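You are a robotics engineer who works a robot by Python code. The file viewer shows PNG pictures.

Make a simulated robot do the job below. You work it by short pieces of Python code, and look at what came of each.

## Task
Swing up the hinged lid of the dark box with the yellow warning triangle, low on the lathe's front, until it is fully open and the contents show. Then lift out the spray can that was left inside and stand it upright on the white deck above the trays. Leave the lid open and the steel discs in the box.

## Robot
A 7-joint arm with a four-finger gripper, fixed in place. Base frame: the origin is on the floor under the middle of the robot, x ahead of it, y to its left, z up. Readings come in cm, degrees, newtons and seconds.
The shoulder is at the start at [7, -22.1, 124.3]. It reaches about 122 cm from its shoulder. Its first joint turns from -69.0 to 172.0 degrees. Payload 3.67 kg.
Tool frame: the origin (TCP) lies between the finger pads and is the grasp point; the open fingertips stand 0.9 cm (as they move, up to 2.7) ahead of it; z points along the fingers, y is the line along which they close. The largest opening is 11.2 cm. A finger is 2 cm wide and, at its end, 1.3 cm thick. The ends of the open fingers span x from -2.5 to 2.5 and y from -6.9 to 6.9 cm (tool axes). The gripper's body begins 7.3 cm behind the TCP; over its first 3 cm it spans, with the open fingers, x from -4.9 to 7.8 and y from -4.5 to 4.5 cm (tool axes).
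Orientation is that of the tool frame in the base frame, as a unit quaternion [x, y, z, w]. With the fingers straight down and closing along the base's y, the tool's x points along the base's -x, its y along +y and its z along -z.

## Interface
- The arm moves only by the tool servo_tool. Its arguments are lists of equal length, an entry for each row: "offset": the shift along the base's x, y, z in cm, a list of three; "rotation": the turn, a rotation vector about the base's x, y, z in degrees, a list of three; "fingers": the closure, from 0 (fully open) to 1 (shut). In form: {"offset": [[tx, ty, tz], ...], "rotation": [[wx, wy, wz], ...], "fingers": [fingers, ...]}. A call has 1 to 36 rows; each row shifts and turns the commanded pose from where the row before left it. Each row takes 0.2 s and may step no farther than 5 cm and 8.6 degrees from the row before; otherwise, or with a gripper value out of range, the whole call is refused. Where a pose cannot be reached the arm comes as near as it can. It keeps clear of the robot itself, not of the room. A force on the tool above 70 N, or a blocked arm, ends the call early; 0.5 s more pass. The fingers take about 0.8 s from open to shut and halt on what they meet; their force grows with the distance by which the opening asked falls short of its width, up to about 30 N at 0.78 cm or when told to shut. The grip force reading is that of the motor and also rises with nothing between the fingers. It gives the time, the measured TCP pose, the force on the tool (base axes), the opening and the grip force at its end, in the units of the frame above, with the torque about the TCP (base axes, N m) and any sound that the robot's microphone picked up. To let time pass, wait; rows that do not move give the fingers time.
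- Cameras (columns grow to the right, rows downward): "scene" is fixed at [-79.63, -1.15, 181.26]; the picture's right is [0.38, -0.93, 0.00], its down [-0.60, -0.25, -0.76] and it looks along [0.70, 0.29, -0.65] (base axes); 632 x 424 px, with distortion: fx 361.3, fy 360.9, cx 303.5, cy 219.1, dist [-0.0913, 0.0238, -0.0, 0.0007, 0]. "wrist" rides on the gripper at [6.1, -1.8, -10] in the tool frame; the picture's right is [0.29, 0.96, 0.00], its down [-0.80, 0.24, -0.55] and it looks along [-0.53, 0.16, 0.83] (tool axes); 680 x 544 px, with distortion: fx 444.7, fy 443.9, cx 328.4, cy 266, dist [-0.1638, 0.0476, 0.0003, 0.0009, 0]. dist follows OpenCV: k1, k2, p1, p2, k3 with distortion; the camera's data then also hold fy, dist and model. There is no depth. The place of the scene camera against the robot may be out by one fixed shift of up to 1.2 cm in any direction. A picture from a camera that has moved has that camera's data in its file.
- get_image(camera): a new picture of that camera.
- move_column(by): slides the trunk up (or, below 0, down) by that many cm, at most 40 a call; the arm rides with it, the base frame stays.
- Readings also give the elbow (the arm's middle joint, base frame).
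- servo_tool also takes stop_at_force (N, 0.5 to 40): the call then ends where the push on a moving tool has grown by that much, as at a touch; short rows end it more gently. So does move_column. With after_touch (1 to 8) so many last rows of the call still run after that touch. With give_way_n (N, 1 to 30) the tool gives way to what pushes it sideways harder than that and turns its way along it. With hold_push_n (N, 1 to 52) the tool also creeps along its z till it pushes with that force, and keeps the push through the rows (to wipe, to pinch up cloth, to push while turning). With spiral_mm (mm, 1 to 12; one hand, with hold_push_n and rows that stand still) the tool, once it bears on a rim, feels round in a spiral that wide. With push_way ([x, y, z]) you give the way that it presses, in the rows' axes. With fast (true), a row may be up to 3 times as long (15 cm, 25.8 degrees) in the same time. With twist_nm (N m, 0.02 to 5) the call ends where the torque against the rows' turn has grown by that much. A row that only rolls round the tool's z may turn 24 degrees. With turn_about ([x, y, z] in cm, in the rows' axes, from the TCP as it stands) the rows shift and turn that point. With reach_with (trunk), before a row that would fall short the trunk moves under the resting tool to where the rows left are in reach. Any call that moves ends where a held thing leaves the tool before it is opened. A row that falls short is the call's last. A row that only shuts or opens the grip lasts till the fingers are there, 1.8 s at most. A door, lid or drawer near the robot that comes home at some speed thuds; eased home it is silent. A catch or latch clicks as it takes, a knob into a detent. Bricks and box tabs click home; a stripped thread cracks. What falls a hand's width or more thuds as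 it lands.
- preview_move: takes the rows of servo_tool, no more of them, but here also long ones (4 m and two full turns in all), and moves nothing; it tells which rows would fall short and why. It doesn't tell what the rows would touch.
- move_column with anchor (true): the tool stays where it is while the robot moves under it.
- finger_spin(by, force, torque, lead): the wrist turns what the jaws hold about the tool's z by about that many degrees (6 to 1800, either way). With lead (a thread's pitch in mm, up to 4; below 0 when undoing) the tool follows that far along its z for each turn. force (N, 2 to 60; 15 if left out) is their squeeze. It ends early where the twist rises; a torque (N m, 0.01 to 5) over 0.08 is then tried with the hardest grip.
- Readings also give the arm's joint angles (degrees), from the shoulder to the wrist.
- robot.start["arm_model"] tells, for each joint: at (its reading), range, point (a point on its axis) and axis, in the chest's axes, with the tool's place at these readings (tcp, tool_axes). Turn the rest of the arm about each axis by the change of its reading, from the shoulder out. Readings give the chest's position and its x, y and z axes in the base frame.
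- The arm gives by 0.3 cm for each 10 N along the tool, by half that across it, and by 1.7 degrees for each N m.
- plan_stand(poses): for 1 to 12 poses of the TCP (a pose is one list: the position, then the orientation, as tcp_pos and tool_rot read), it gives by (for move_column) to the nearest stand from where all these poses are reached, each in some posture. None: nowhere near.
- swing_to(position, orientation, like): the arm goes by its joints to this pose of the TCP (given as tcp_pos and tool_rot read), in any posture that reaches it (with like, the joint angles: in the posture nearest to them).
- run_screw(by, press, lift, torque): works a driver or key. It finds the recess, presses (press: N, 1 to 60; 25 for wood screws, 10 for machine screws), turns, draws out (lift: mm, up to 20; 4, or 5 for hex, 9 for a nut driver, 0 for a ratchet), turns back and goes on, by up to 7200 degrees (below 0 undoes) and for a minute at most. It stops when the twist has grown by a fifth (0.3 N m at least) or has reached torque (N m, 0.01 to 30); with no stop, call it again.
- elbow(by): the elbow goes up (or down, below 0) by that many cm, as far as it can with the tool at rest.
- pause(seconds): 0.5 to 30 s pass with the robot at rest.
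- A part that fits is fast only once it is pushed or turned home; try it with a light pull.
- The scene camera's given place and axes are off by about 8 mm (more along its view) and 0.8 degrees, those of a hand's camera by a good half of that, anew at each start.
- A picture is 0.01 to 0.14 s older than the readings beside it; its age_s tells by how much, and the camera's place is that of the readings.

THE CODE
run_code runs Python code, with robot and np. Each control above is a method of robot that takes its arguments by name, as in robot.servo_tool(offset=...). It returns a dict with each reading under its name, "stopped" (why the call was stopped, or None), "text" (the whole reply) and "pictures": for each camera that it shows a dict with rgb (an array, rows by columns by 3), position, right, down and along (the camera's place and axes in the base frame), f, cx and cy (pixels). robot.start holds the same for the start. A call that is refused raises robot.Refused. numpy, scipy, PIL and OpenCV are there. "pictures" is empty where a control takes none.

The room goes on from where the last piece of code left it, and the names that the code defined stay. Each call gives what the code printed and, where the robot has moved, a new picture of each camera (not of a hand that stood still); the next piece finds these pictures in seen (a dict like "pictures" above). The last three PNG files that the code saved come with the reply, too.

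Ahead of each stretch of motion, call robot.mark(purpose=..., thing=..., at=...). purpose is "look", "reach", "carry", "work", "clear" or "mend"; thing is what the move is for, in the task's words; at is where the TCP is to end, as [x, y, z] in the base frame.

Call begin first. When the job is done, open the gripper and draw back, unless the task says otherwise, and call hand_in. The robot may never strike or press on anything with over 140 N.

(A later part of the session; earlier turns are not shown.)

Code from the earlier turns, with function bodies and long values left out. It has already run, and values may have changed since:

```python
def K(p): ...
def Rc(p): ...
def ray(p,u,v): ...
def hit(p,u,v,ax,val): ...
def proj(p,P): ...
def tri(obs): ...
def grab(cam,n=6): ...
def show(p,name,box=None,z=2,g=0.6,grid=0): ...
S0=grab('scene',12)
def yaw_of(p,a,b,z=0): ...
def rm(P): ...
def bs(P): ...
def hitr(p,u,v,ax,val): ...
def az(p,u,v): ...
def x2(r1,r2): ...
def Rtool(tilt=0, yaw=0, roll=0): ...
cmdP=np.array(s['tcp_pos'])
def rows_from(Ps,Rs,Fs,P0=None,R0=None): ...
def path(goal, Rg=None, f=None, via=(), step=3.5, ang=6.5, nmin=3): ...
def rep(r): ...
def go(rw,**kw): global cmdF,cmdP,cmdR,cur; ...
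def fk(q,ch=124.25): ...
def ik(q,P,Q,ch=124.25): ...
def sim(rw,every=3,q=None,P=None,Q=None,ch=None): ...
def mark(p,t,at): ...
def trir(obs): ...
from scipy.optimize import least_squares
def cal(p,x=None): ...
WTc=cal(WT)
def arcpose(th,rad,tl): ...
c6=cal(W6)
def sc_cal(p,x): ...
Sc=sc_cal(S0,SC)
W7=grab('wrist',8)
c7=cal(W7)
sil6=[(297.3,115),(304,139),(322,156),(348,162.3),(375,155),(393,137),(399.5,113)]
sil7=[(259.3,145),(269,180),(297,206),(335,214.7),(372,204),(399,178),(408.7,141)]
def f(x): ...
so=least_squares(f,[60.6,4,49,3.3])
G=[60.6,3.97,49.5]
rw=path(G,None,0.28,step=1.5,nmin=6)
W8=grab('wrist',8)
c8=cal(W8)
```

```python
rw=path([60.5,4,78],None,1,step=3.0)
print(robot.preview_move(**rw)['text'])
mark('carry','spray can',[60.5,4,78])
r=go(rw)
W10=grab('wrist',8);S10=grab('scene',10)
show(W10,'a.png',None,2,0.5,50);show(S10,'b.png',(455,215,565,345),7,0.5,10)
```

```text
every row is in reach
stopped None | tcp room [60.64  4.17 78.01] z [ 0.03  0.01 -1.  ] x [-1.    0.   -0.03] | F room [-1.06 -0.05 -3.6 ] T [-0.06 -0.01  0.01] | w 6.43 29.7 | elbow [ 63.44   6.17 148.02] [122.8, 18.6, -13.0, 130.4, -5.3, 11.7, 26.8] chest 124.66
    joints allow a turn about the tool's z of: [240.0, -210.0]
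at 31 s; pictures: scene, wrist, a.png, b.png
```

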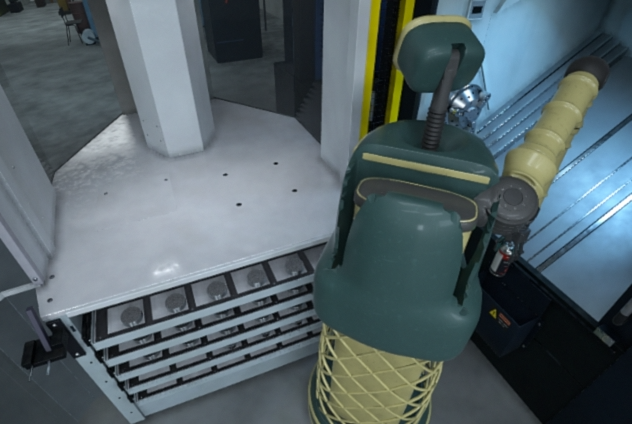

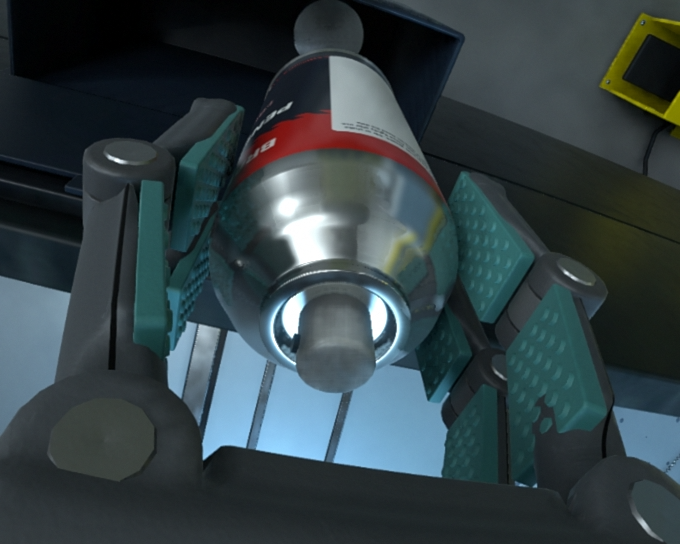

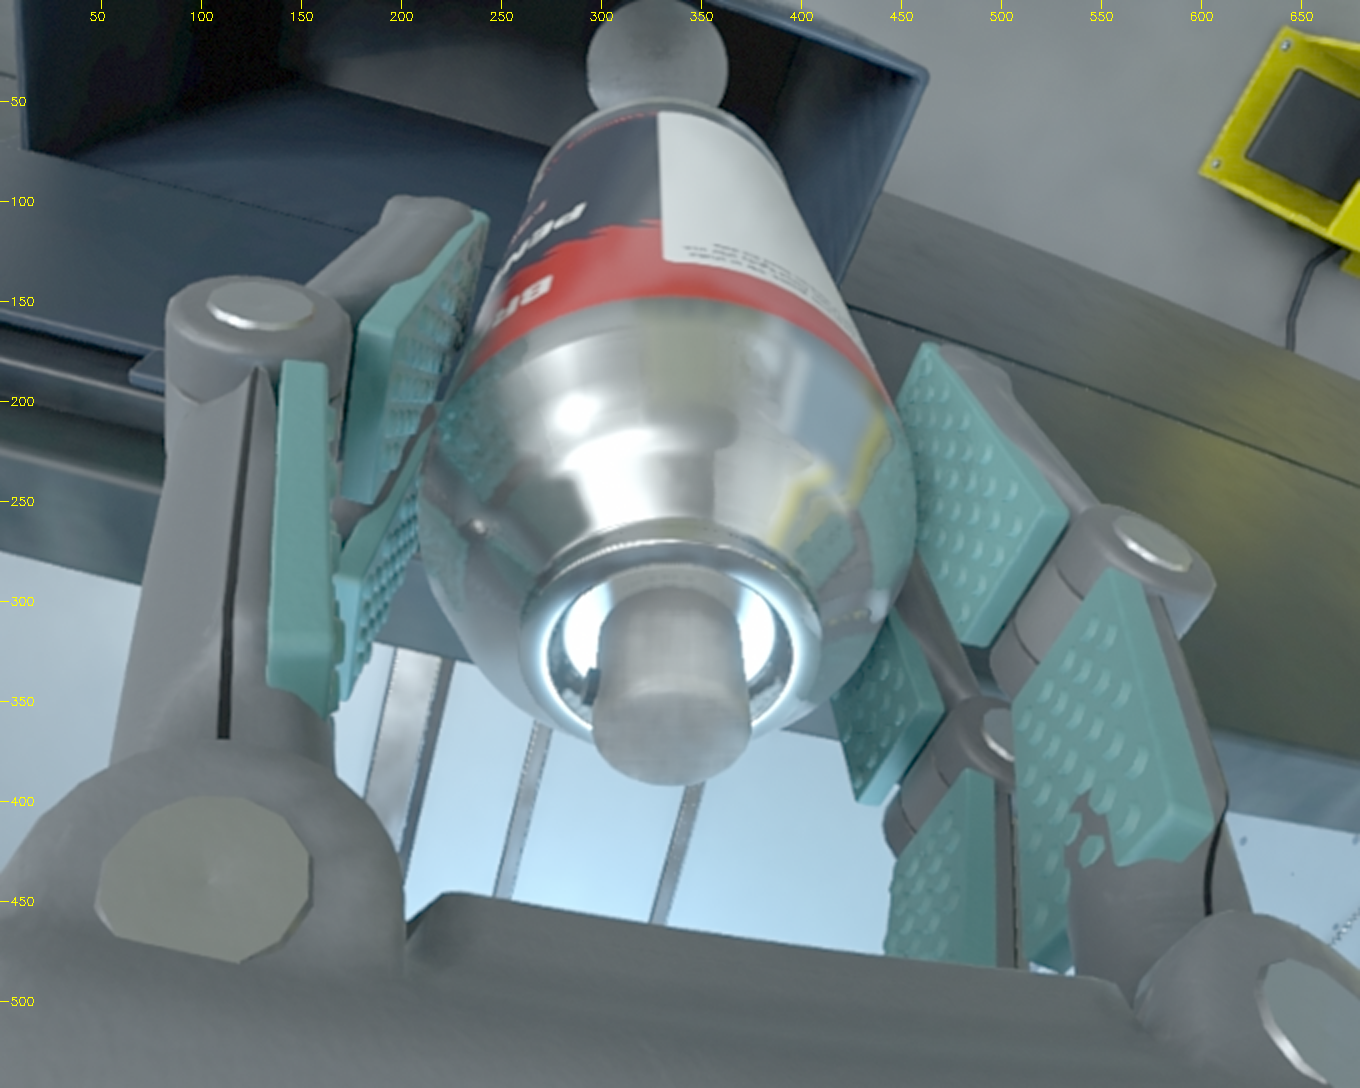

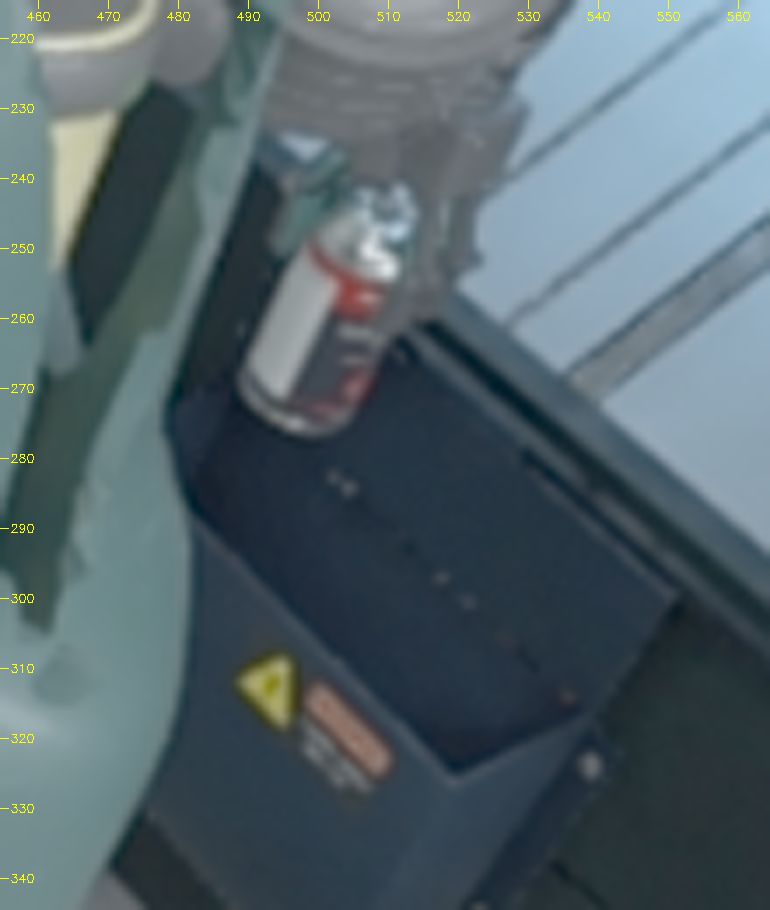

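```python
c10=cal(W10)
bot=[(268,85),(283,64),(305,52),(330,48),(355,53),(375,64),(388,82)]
def f(x): return [np.linalg.norm(hitr(c10,*uv,2,x[2])[:2]-x[:2])-3.28 for uv in bot]+[(x[0]-60.7)*0.5,(x[1]-4.17)*0.5]
so=least_squares(f,[60.6,4,67]);print(so.x,so.fun)
print('scene bottom',hitr(Sc,495,276,0,57.8))
for goal,yaw in [([0,45,106],70),([0,45,106],50),([-5,45,106],70),([3,46,106],60)]:
    rw=path(goal,Rtool(2,yaw),1,via=[[58,16,106],[34,42,112]],step=4.2)
    print(goal,yaw,len(rw['offset']),robot.preview_move(**rw)['text']);sim(rw,4)
```

```text
[60.74  4.   66.11] [ 0.    0.04 -0.   -0.02 -0.02  0.03 -0.03  0.02 -0.08]
scene bottom [57.8   2.36 65.  ]
[0, 45, 106] 70 26 every row is in reach
1 [60.  5. 80.] q [125.  17. -13. 132.  -5.  10.  27.] elb [ 62.   7. 150.] wr [ 60.   5. 102.] 0.0
5 [58. 10. 89.] q [136.   9. -11. 136.  -6.   3.  26.] elb [ 54.   9. 159.] wr [ 57.  10. 111.] 0.0
9 [52. 18. 98.] q [148.   1.  -1. 138.  -5.  -8.  26.] elb [ 43.  10. 167.] wr [ 52.  18. 120.] 0.0
13 [ 42.  28. 105.] q [157.  -7.  16. 137.  -2. -18.  29.] elb [ 32.  10. 171.] wr [ 41.  27. 127.] 0.0
17 [ 29.  37. 108.] q [162. -14.  34. 131.   1. -25.  32.] elb [ 23.  12. 171.] wr [ 28.  36. 130.] 0.0
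21 [ 14.  42. 108.] q [165. -22.  50. 124.   3. -28.  35.] elb [ 15.  15. 170.] wr [ 14.  42. 130.] 0.0
25 [  2.  45. 106.] q [157. -23.  63. 117. -22. -32.  60.] elb [ 18.  19. 167.] wr [  2.  44. 129.] 0.7
26 [  0.  45. 106.] q [154. -23.  66. 116. -30. -34.  66.] elb [ 20.  21. 166.] wr [  0.  44. 129.] 0.8
[0, 45, 106] 50 26 every row is in reach
1 [60.  5. 80.] q [125.  17. -13. 132.  -5.  10.  27.] elb [ 62.   7. 150.] wr [ 60.   5. 102.] 0.0
5 [58. 10. 89.] q [136.   9. -11. 136.  -4.   3.  27.] elb [ 54.   9. 159.] wr [ 57.  10. 111.] 0.0
9 [52. 18. 98.] q [148.  -0.  -1. 138.  -2.  -8.  30.] elb [ 43.  10. 167.] wr [ 52.  18. 120.] 0.0
13 [ 42.  28. 105.] q [158.  -9.  15. 137.   3. -18.  34.] elb [ 31.  11. 171.] wr [ 41.  28. 127.] 0.0
17 [ 29.  37. 108.] q [164. -17.  33. 131.   7. -25.  40.] elb [ 21.  12. 171.] wr [ 28.  36. 130.] 0.0
21 [ 14.  42. 108.] q [167. -23.  49. 124.   6. -29.  49.] elb [ 14.  14. 170.] wr [ 14.  42. 130.] 0.2
25 [  2.  45. 106.] q [157. -23.  64. 117. -23. -33.  80.] elb [ 18.  19. 167.] wr [  2.  44. 129.] 0.7
26 [  0.  45. 106.] q [153. -23.  66. 116. -31. -35.  87.] elb [ 20.  21. 166.] wr [ -0.  44. 129.] 0.8
[-5, 45, 106] 70 28 every row is in reach
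1 [60.  5. 80.] q [124.  17. -13. 131.  -5.  11.  27.] elb [ 62.   7. 150.] wr [ 60.   5. 102.] 0.0
5 [58.  9. 88.] q [135.  10. -11. 136.  -6.   3.  26.] elb [ 55.   9. 158.] wr [ 58.   9. 110.] 0.0
9 [53. 17. 97.] q [146.   2.  -3. 138.  -5.  -6.  26.] elb [ 45.  10. 166.] wr [ 53.  16. 119.] 0.0
13 [ 44.  26. 104.] q [156.  -6.  12. 138.  -3. -16.  29.] elb [ 34.  10. 170.] wr [ 44.  25. 126.] 0.0
17 [ 32.  34. 107.] q [162. -13.  30. 134.   0. -23.  32.] elb [ 25.  11. 172.] wr [ 31.  34. 129.] 0.0
21 [ 17.  41. 108.] q [166. -20.  47. 127.   3. -27.  36.] elb [ 16.  14. 170.] wr [ 16.  40. 130.] 0.0
25 [  3.  44. 107.] q [161. -23.  62. 119. -16. -31.  57.] elb [ 16.  18. 168.] wr [  3.  43. 130.] 0.8
28 [ -5.  45. 106.] q [146. -23.  73. 113. -43. -41.  81.] elb [ 23.  24. 163.] wr [ -5.  44. 129.] 1.3
[3, 46, 106] 60 26 every row is in reach
1 [60.  5. 80.] q [125.  17. -13. 132.  -5.  10.  27.] elb [ 62.   7. 150.] wr [ 60.   5. 102.] 0.0
5 [58. 10. 89.] q [136.   9. -11. 136.  -5.   3.  26.] elb [ 54.   9. 159.] wr [ 57.  10. 111.] 0.0
9 [52. 18. 98.] q [148.   0.  -1. 138.  -3.  -8.  28.] elb [ 43.  10. 167.] wr [ 52.  18. 120.] 0.0
13 [ 42.  28. 105.] q [157.  -8.  15. 136.  -0. -18.  31.] elb [ 32.  11. 171.] wr [ 42.  28. 127.] 0.0
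17 [ 29.  37. 108.] q [163. -15.  33. 131.   3. -25.  35.] elb [ 23.  12. 171.] wr [ 29.  36. 130.] 0.0
21 [ 16.  43. 108.] q [166. -23.  47. 123.   6. -29.  39.] elb [ 15.  15. 170.] wr [ 15.  42. 130.] 0.0
25 [  5.  46. 106.] q [158. -23.  60. 117. -19. -32.  64.] elb [ 18.  19. 167.] wr [  5.  45. 129.] 0.5
26 [  3.  46. 106.] q [155. -23.  62. 116. -25. -33.  69.] elb [ 20.  21. 166.] wr [  3.  45. 129.] 0.5
at 31 s; pictures: scene, wrist
```

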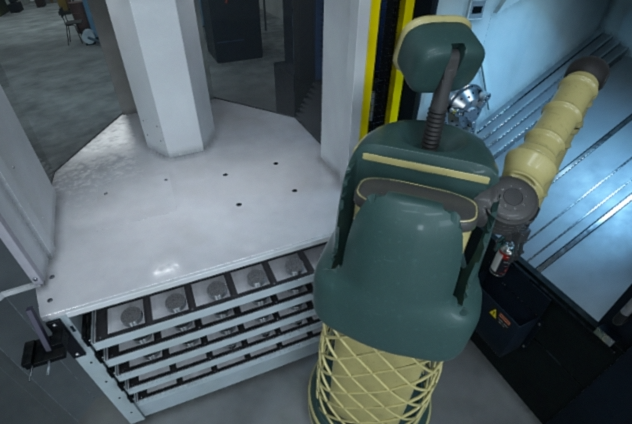

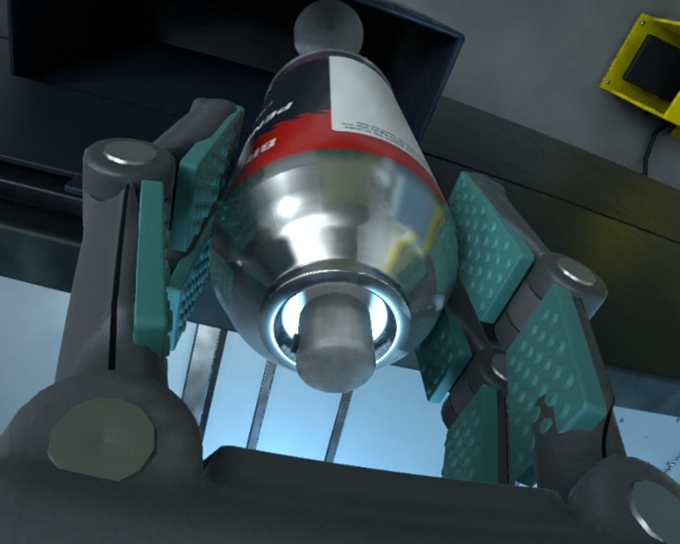

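```python
rw=path([35,33,107],Rtool(2,55),1,via=[[57,15,101]],step=4.0)
print(len(rw['offset']),robot.preview_move(**rw)['text'])
mark('carry','spray can',[35,33,107])
r=go(rw)
W11=grab('wrist',6)
show(W11,'a.png',None,2,0.7,50)
```

```text
16 every row is in reach
stopped None | tcp room [ 35.    33.   106.95] z [ 0.02  0.03 -1.  ] x [-0.57 -0.82 -0.04] | F room [ 0.13 -0.43 -3.2 ] T [-0.   -0.01 -0.02] | w 6.43 29.4 | elbow [ 29.16   9.65 171.1 ] [159.8, -8.0, 27.1, 134.1, -7.5, -22.4, 23.7] chest 124.41
    joints allow a turn about the tool's z of: [50.0, -250.0]
at 35 s; pictures: scene, wrist, a.png
```

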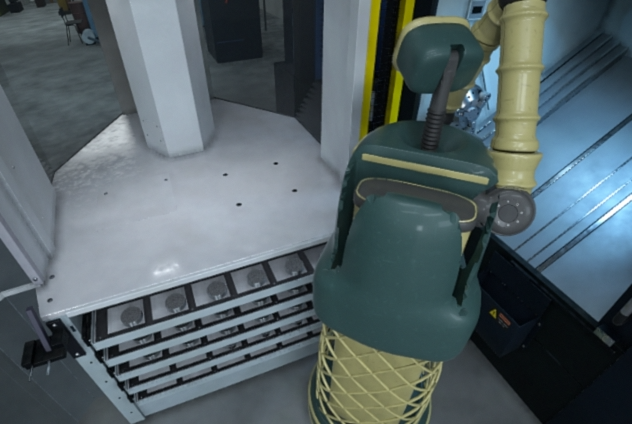

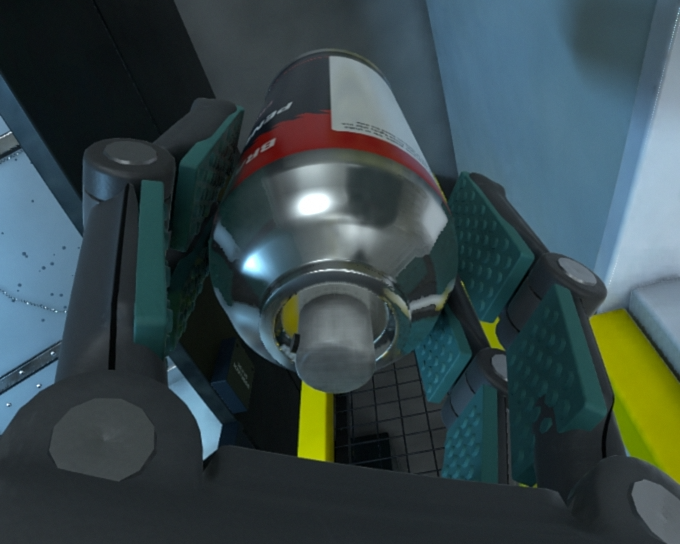

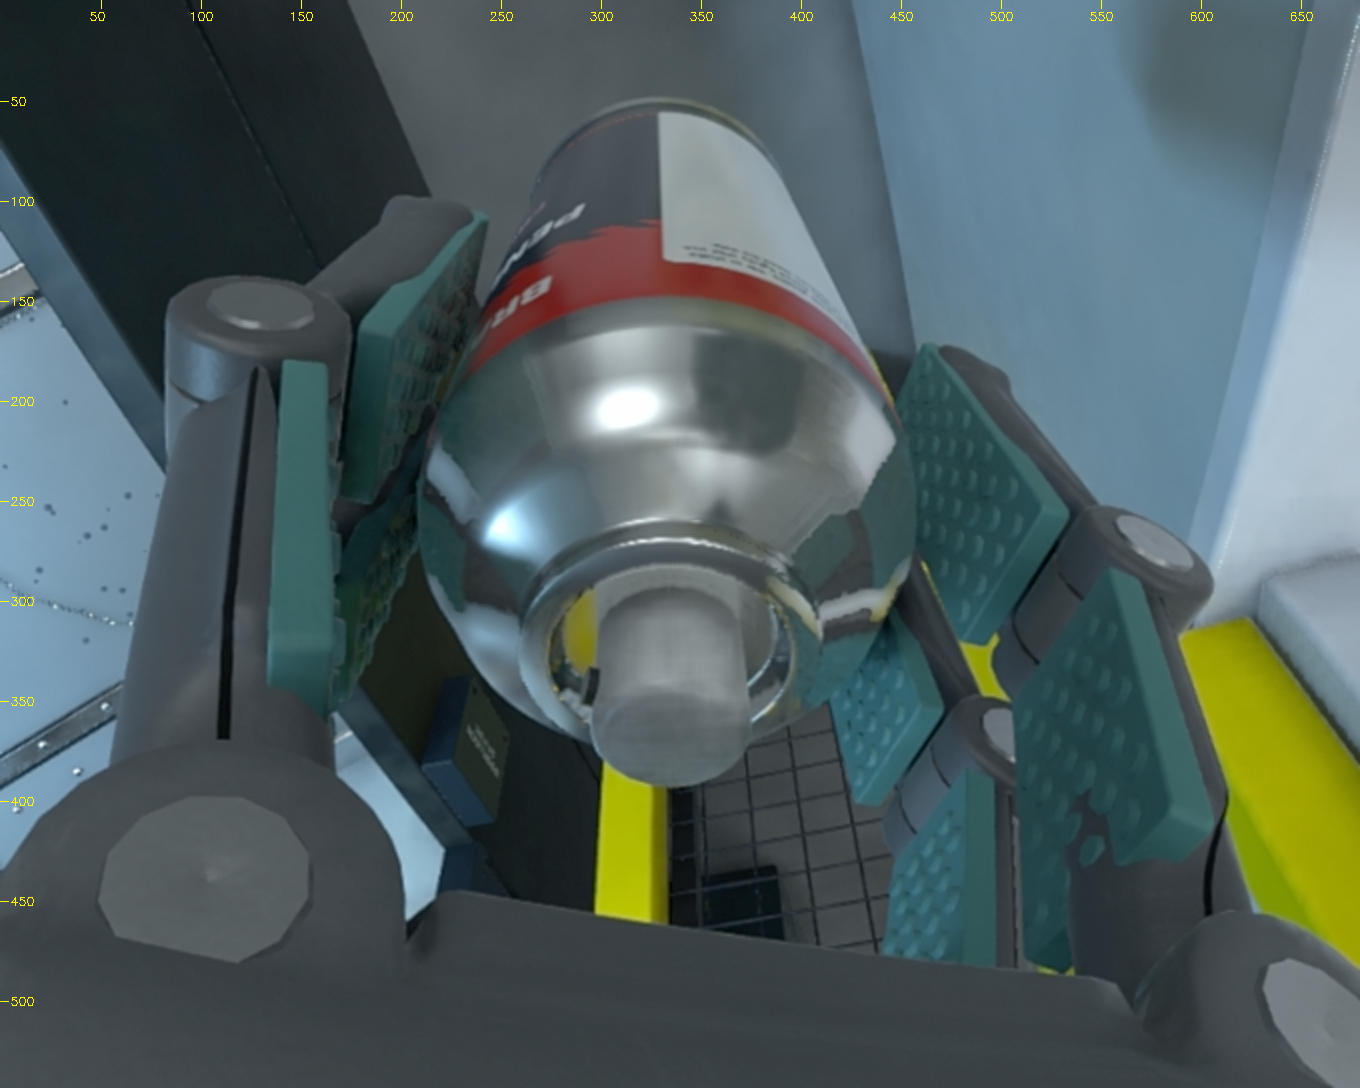

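```python
c11=cal(W11)
print('floor',hitr(c11,427,5,2,0),hitr(c11,457,168,2,0))
for z in (82,86,90):
    print(z,[hitr(c11,u,v,2,z) for u,v in [(677,12),(606,280),(628,292),(678,277),(626,309),(592,316)]])
for goal,yaw in [([0,44,104],70),([-3,44,104],70),([-6,44,104],75)]:
    rw=path(goal,Rtool(2,yaw),1,via=[[15,41,109]],step=3.5)
    print(goal,yaw,len(rw['offset']),robot.preview_move(**rw)['text']);sim(rw,4)
    print(proj(Sc,[bs(goal),bs([goal[0],goal[1],86])]))
```

```text
floor [14.08 40.94  0.  ] [14.85 85.03 -0.  ]
82 [array([ 9.38, 36.18, 82.  ]), array([14.32, 60.89, 82.  ]), array([11.69, 63.47, 82.  ]), array([ 6.09, 63.19, 82.  ]), array([11.69, 66.03, 82.  ]), array([15.63, 65.75, 82.  ])]
86 [array([12.14, 35.09, 86.  ]), array([16.5 , 56.93, 86.  ]), array([14.18, 59.21, 86.  ]), array([ 9.23, 58.96, 86.  ]), array([14.18, 61.47, 86.  ]), array([17.66, 61.22, 86.  ])]
90 [array([14.9, 34. , 90. ]), array([18.69, 52.97, 90.  ]), array([16.68, 54.95, 90.  ]), array([12.37, 54.73, 90.  ]), array([16.67, 56.91, 90.  ]), array([19.69, 56.7 , 90.  ])]
[0, 44, 104] 70 14 every row is in reach
1 [ 33.  34. 107.] q [160.  -9.  29. 134.  -7. -23.  25.] elb [ 28.  10. 171.] wr [ 33.  33. 129.] 0.0
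5 [ 23.  38. 108.] q [163. -16.  42. 131.  -2. -25.  30.] elb [ 21.  12. 171.] wr [ 22.  37. 130.] 0.0
9 [ 10.  42. 107.] q [166. -23.  54. 125.   0. -27.  36.] elb [ 14.  15. 169.] wr [ 10.  41. 129.] 0.1
13 [  1.  44. 104.] q [154. -23.  65. 119. -30. -32.  67.] elb [ 20.  21. 166.] wr [  1.  43. 127.] 0.8
14 [ -0.  44. 104.] q [151. -23.  67. 118. -37. -34.  73.] elb [ 22.  23. 164.] wr [  0.  43. 127.] 0.7
[[335.33 179.28]
 [332.93 215.75]]
[-3, 44, 104] 70 15 every row is in reach
1 [ 33.  34. 107.] q [160.  -9.  29. 134.  -7. -23.  25.] elb [ 28.  10. 171.] wr [ 33.  33. 129.] 0.0
5 [ 23.  37. 108.] q [163. -15.  41. 131.  -2. -25.  30.] elb [ 22.  12. 171.] wr [ 23.  37. 130.] 0.0
9 [ 11.  41. 107.] q [166. -23.  54. 125.   1. -27.  35.] elb [ 14.  15. 169.] wr [ 10.  40. 129.] 0.0
13 [  0.  43. 105.] q [155. -23.  66. 118. -29. -32.  68.] elb [ 19.  20. 166.] wr [  0.  43. 128.] 1.0
15 [ -3.  44. 104.] q [146. -23.  71. 116. -45. -38.  82.] elb [ 24.  25. 162.] wr [ -3.  43. 127.] 0.8
[[328.23 181.07]
 [326.37 217.64]]
[-6, 44, 104] 75 16 every row is in reach
1 [ 34.  34. 107.] q [160.  -9.  29. 134.  -7. -23.  25.] elb [ 28.  10. 171.] wr [ 33.  33. 129.] 0.0
5 [ 24.  37. 108.] q [163. -14.  40. 132.  -3. -24.  29.] elb [ 22.  12. 171.] wr [ 24.  36. 130.] 0.0
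9 [ 12.  41. 107.] q [166. -22.  53. 126.   0. -26.  33.] elb [ 15.  14. 170.] wr [ 11.  40. 129.] 0.0
13 [ -0.  43. 105.] q [156. -23.  66. 119. -27. -32.  63.] elb [ 19.  20. 167.] wr [  0.  42. 128.] 1.2
16 [ -6.  44. 104.] q [140. -23.  75. 114. -54. -44.  86.] elb [ 26.  27. 159.] wr [ -6.  44. 127.] 1.2
[[321.04 182.89]
 [319.73 219.55]]
at 35 s; pictures: scene, wrist
```

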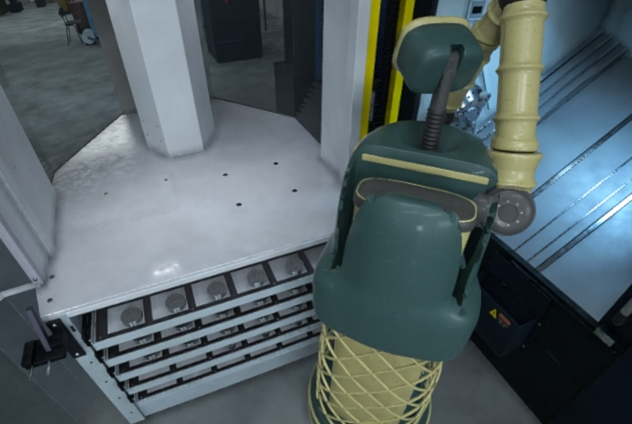

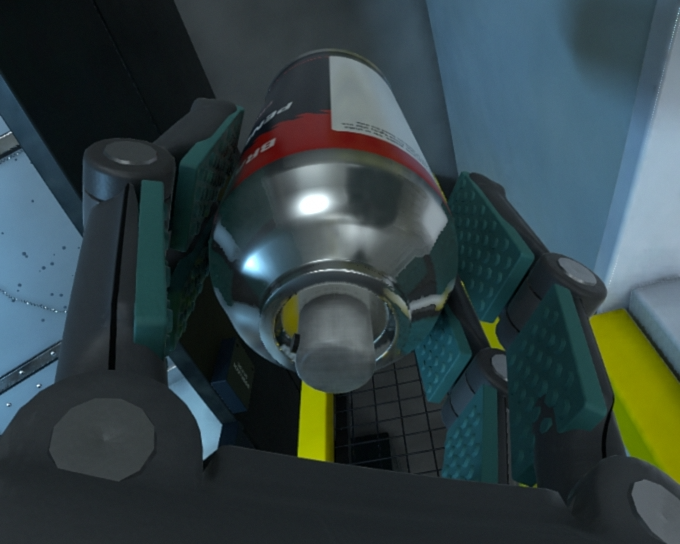

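```python
goal=[-3,44,106]
rw=path(goal,Rtool(2,75),1,via=[[14,39,109]],step=3.5)
print(robot.preview_move(**rw)['text'])
mark('carry','spray can',goal)
r=go(rw)
W12=grab('wrist',6);S12=grab('scene',8)
show(W12,'a.png',None,2,0.9,50);show(S12,'b.png',(260,100,400,250),7,0.9,10)
```

```text
every row is in reach
stopped None | tcp room [ -3.03  43.99 106.07] z [ 0.    0.03 -1.  ] x [-0.26 -0.97 -0.03] | F room [-0.07 -0.21 -2.7 ] T [0.   0.   0.01] | w 6.43 29.2 | elbow [ 34.21  28.48 154.91] [130.2, -17.4, 77.6, 116.1, -62.9, -53.5, 89.7] chest 124.39
    joints allow a turn about the tool's z of: [0.0, -270.0]
at 40 s; pictures: scene, wrist, a.png, b.png
```

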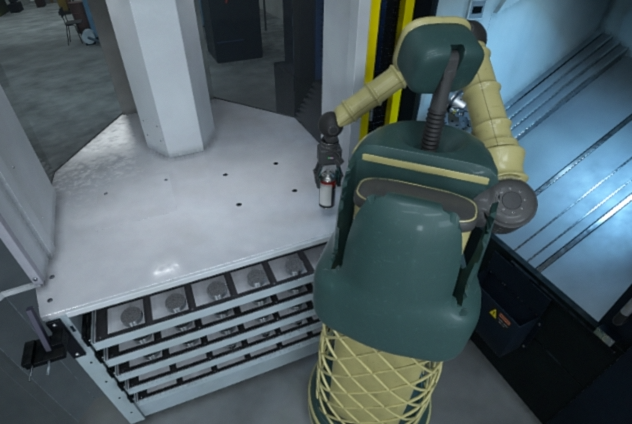

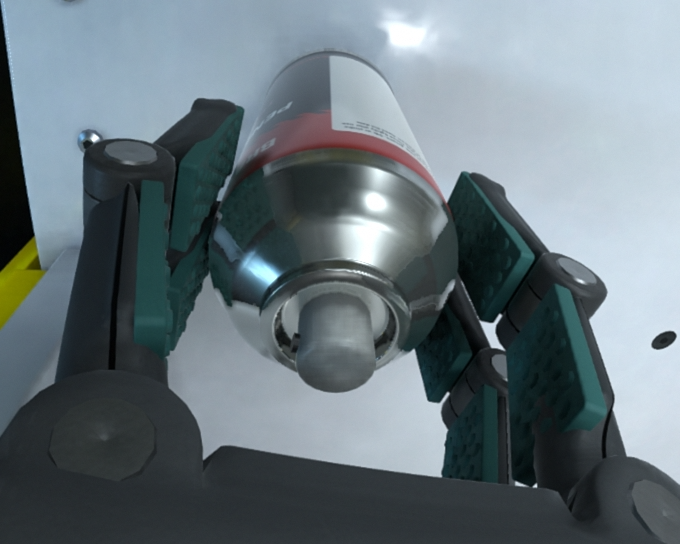

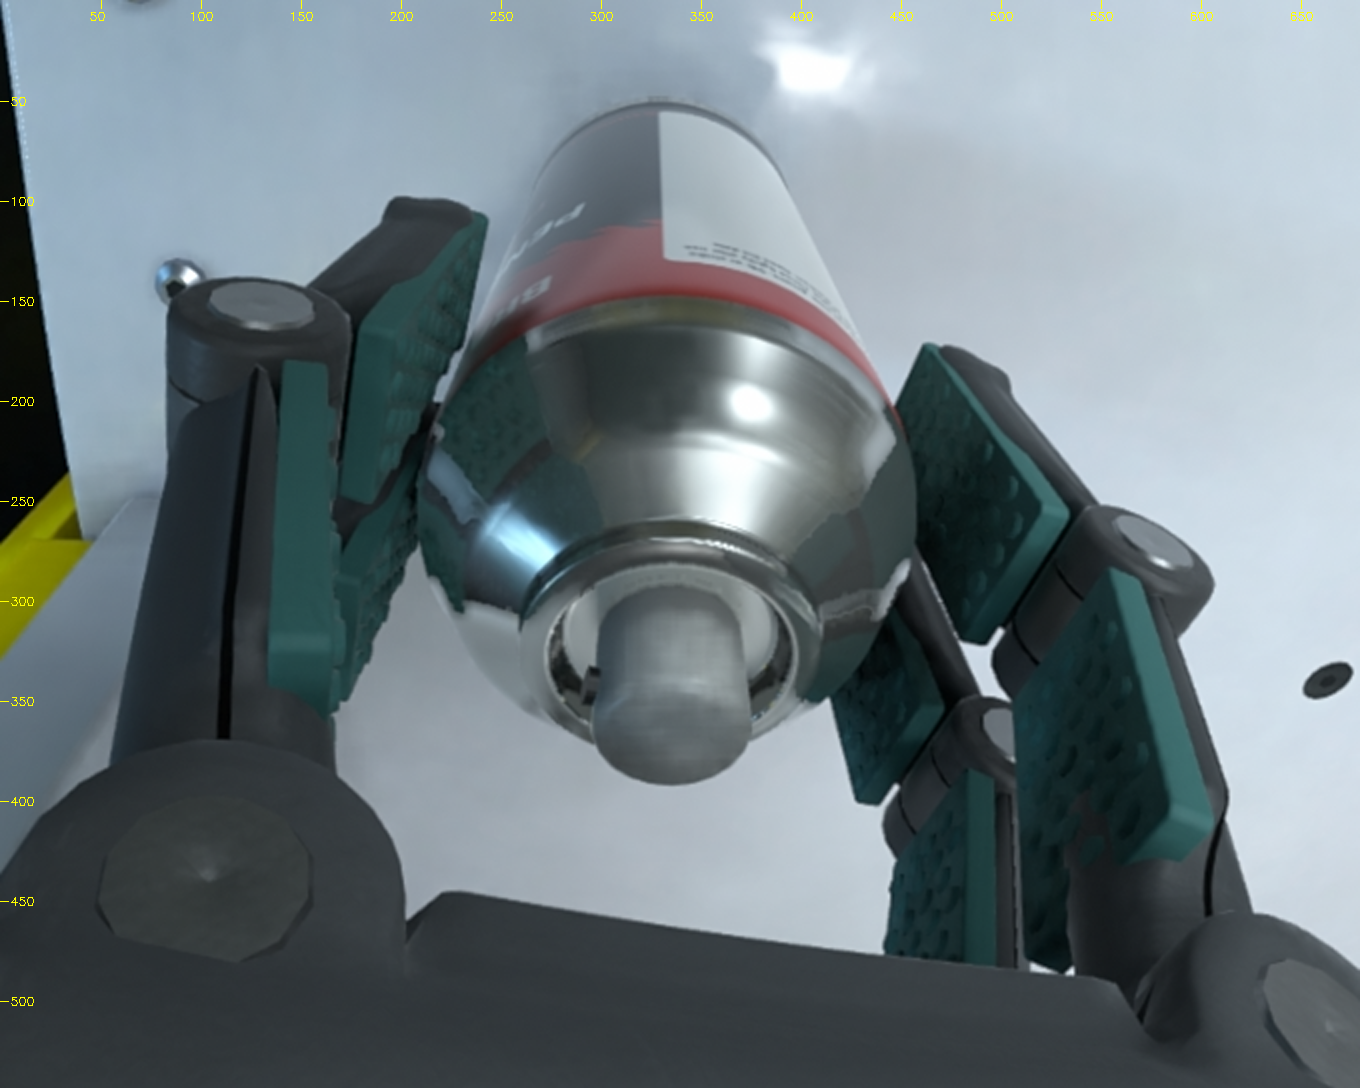

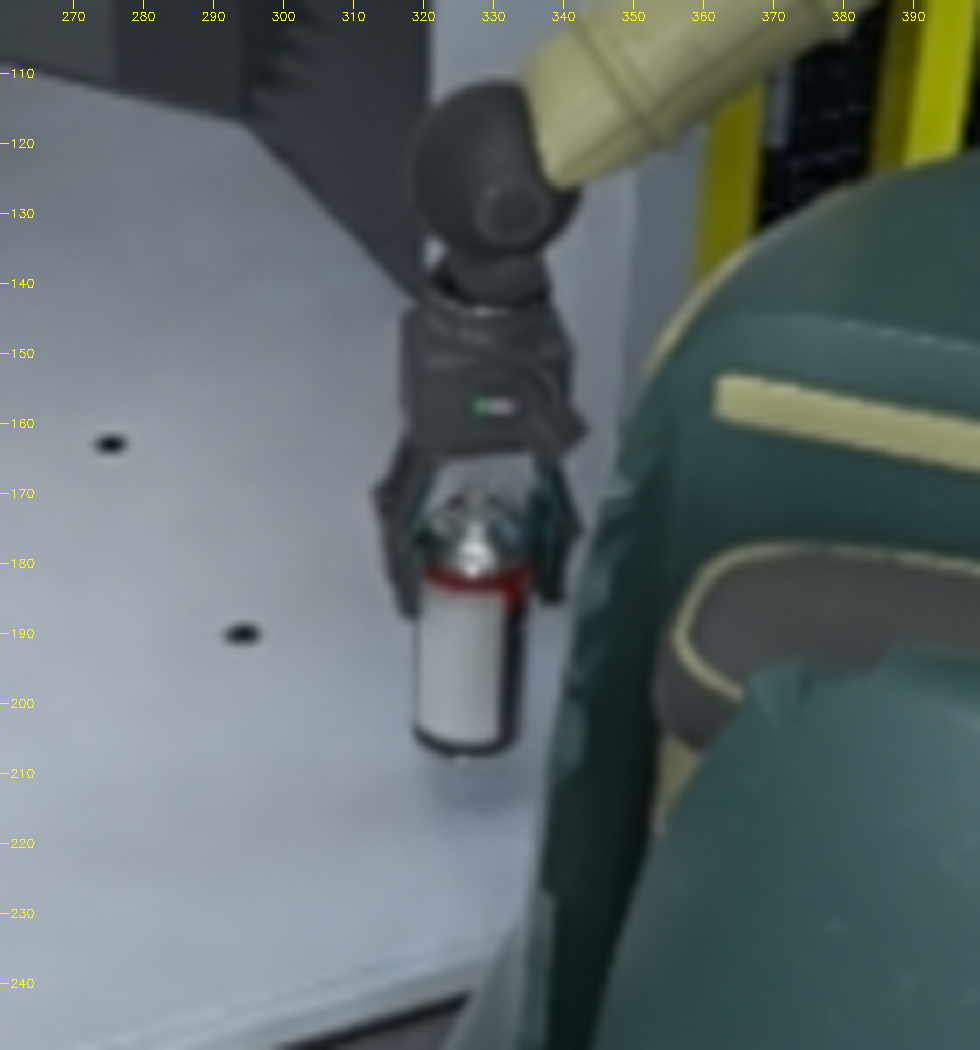

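```python
c12=cal(W12)
D1=trir([(c12,663.5,339.5),(Sc,294,190)]);D2=trir([(c12,66,247),(c11,628,292)]);print(D1,D2)
zd=(D1[0][2]+D2[0][2])/2
assert 85<zd<93
zt=zd+12.2
dz=[-0.5]*int((106-(zt+1.2))/0.5)+[-0.15]*20
rw=dict(offset=[[0,0,d] for d in dz],rotation=[[0,0,0]]*len(dz),fingers=[1]*len(dz))
print(robot.preview_move(**rw)['text'])
mark('carry','spray can',[-3,44,zt])
r=go(rw,stop_at_force=3)
```

```text
(array([-16.07,  47.59, 103.14]), [1.62, 1.62]) (array([16.44, 55.11, 89.56]), [0.21, 0.21])
Traceback (most recent call last):
  File "code28", line 5, in <module>
    assert 85<zd<93
           ^^^^^^^^
AssertionError
at 40 s; pictures: none, as the robot has not moved
```

```python
D1=trir([(c12,663.5,339.5),(Sc,238.5,204)]);print(D1,D2)
assert abs(D1[0][2]-D2[0][2])<2.5
zd=max(D1[0][2],D2[0][2])
zt=zd+12.2
dz=[-0.5]*int((106-(zt+0.8))/0.5)+[-0.15]*22
rw=dict(offset=[[0,0,d] for d in dz],rotation=[[0,0,0]]*len(dz),fingers=[1]*len(dz))
print(robot.preview_move(**rw)['text'])
mark('carry','spray can',[-3,44,zt])
r=go(rw,stop_at_force=3)
```

```text
(array([-34.19,  63.49,  89.22]), [0.25, 0.25]) (array([16.44, 55.11, 89.56]), [0.21, 0.21])
every row is in reach
stopped stopped in row 14: the force on the tool changed by as much as was asked; the commanded pose now lies on the row's line, as far along as the tool got | tcp room [ -2.92  44.1  102.24] z [-0.    0.03 -1.  ] x [-0.26 -0.97 -0.03] | F room [-0.22 -0.63 -0.2 ] T [0.01 0.13 0.06] | w 6.43 29.3 | elbow [ 35.49  31.56 150.62] [124.1, -18.7, 76.0, 116.1, -70.1, -54.8, 93.9] chest 124.4
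    joints allow a turn about the tool's z of: [0.0, -270.0]
    stopped in row 14: the force on the tool changed by as much as was asked; the commanded pose now lies on the row's line, as far along as the tool got
at 43 s; pictures: scene, wrist
```

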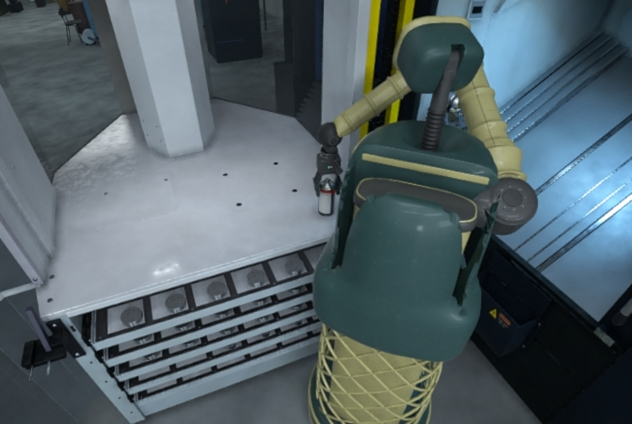

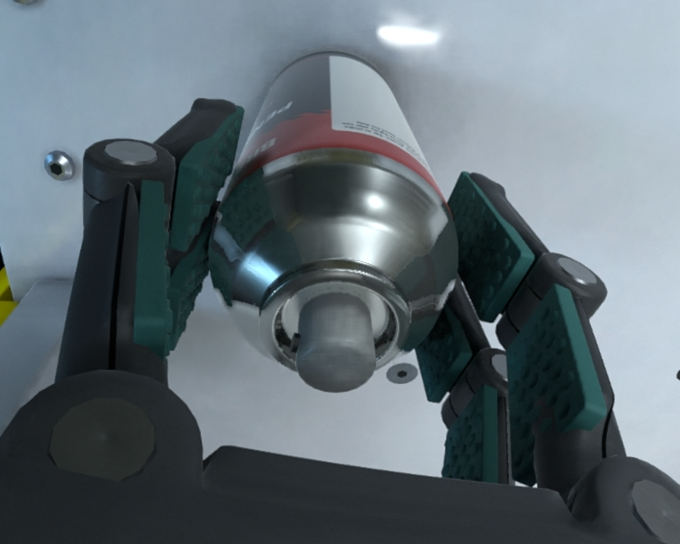

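```python
up=[0,0,0,1,2,2.5,2.5,2.5,2,1]
back=[0,0,0,0,0,0,0.3,1.2,1.5,1.0]
rw=dict(offset=[[float(x) for x in bs([k,-0.3*k,d])] for d,k in zip(up,back)],rotation=[[0,0,0]]*len(up),fingers=[0.38,0.2,0.1]+[0]*7)
print(robot.preview_move(**rw)['text'])
mark('clear','spray can',rm(cmdP+np.sum(rw['offset'],0)))
r=go(rw)
W13=grab('wrist',6);S13=grab('scene',10)
show(S13,'a.png',(260,90,400,250),6,0.9,10);show(S13,'b.png',(455,235,565,365),7,0.5,10)
```

```text
every row is in reach
stopped None | tcp room [  0.95  42.89 115.73] z [-0.    0.04 -1.  ] x [-0.25 -0.97 -0.04] | F room [-0.14  0.29  0.4 ] T [0.04 0.01 0.  ] | w 11.2 0.1 | elbow [ 42.15  24.67 155.97] [128.3, -7.6, 85.7, 117.7, -60.5, -65.1, 86.2] chest 124.39
    joints allow a turn about the tool's z of: [120.0, -270.0]
at 46 s; pictures: scene, wrist, a.png, b.png
```

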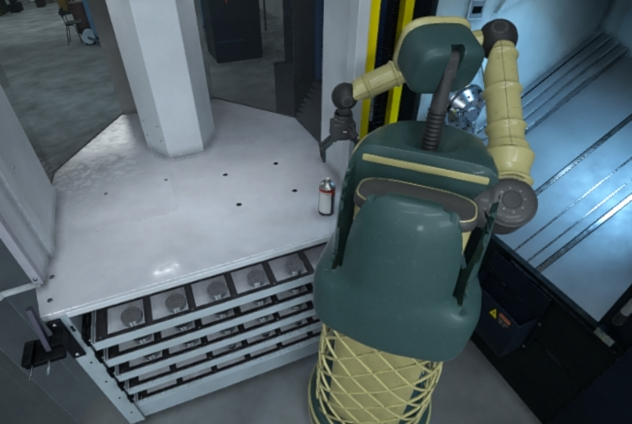

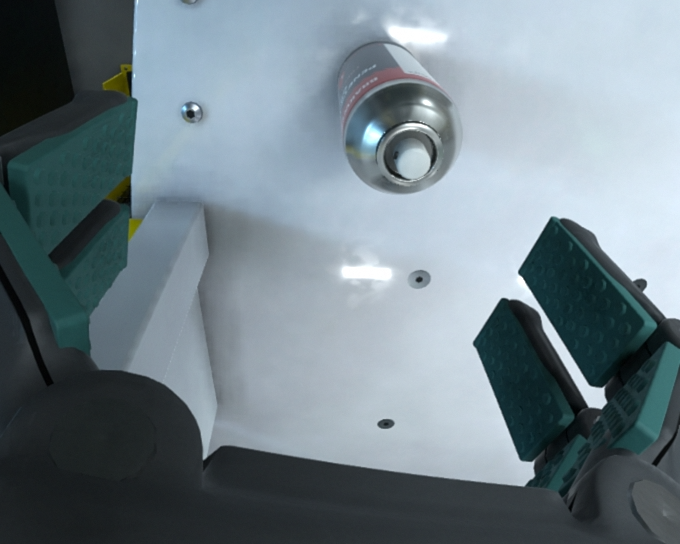

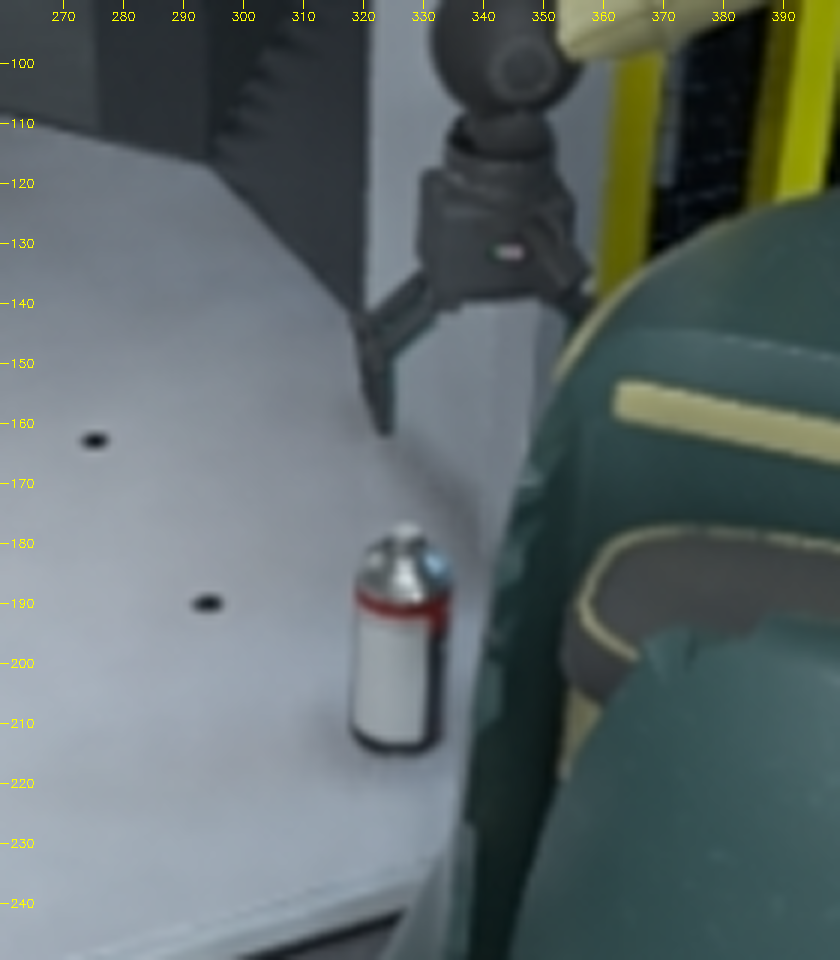

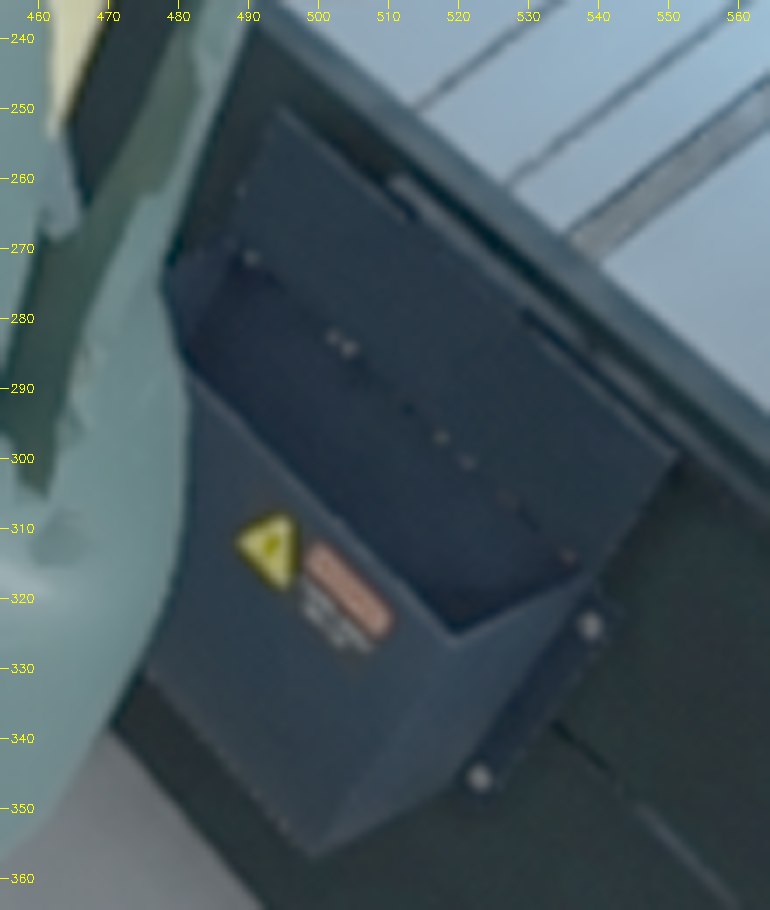

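Request:
hand_in()

```text
Handed in.
```

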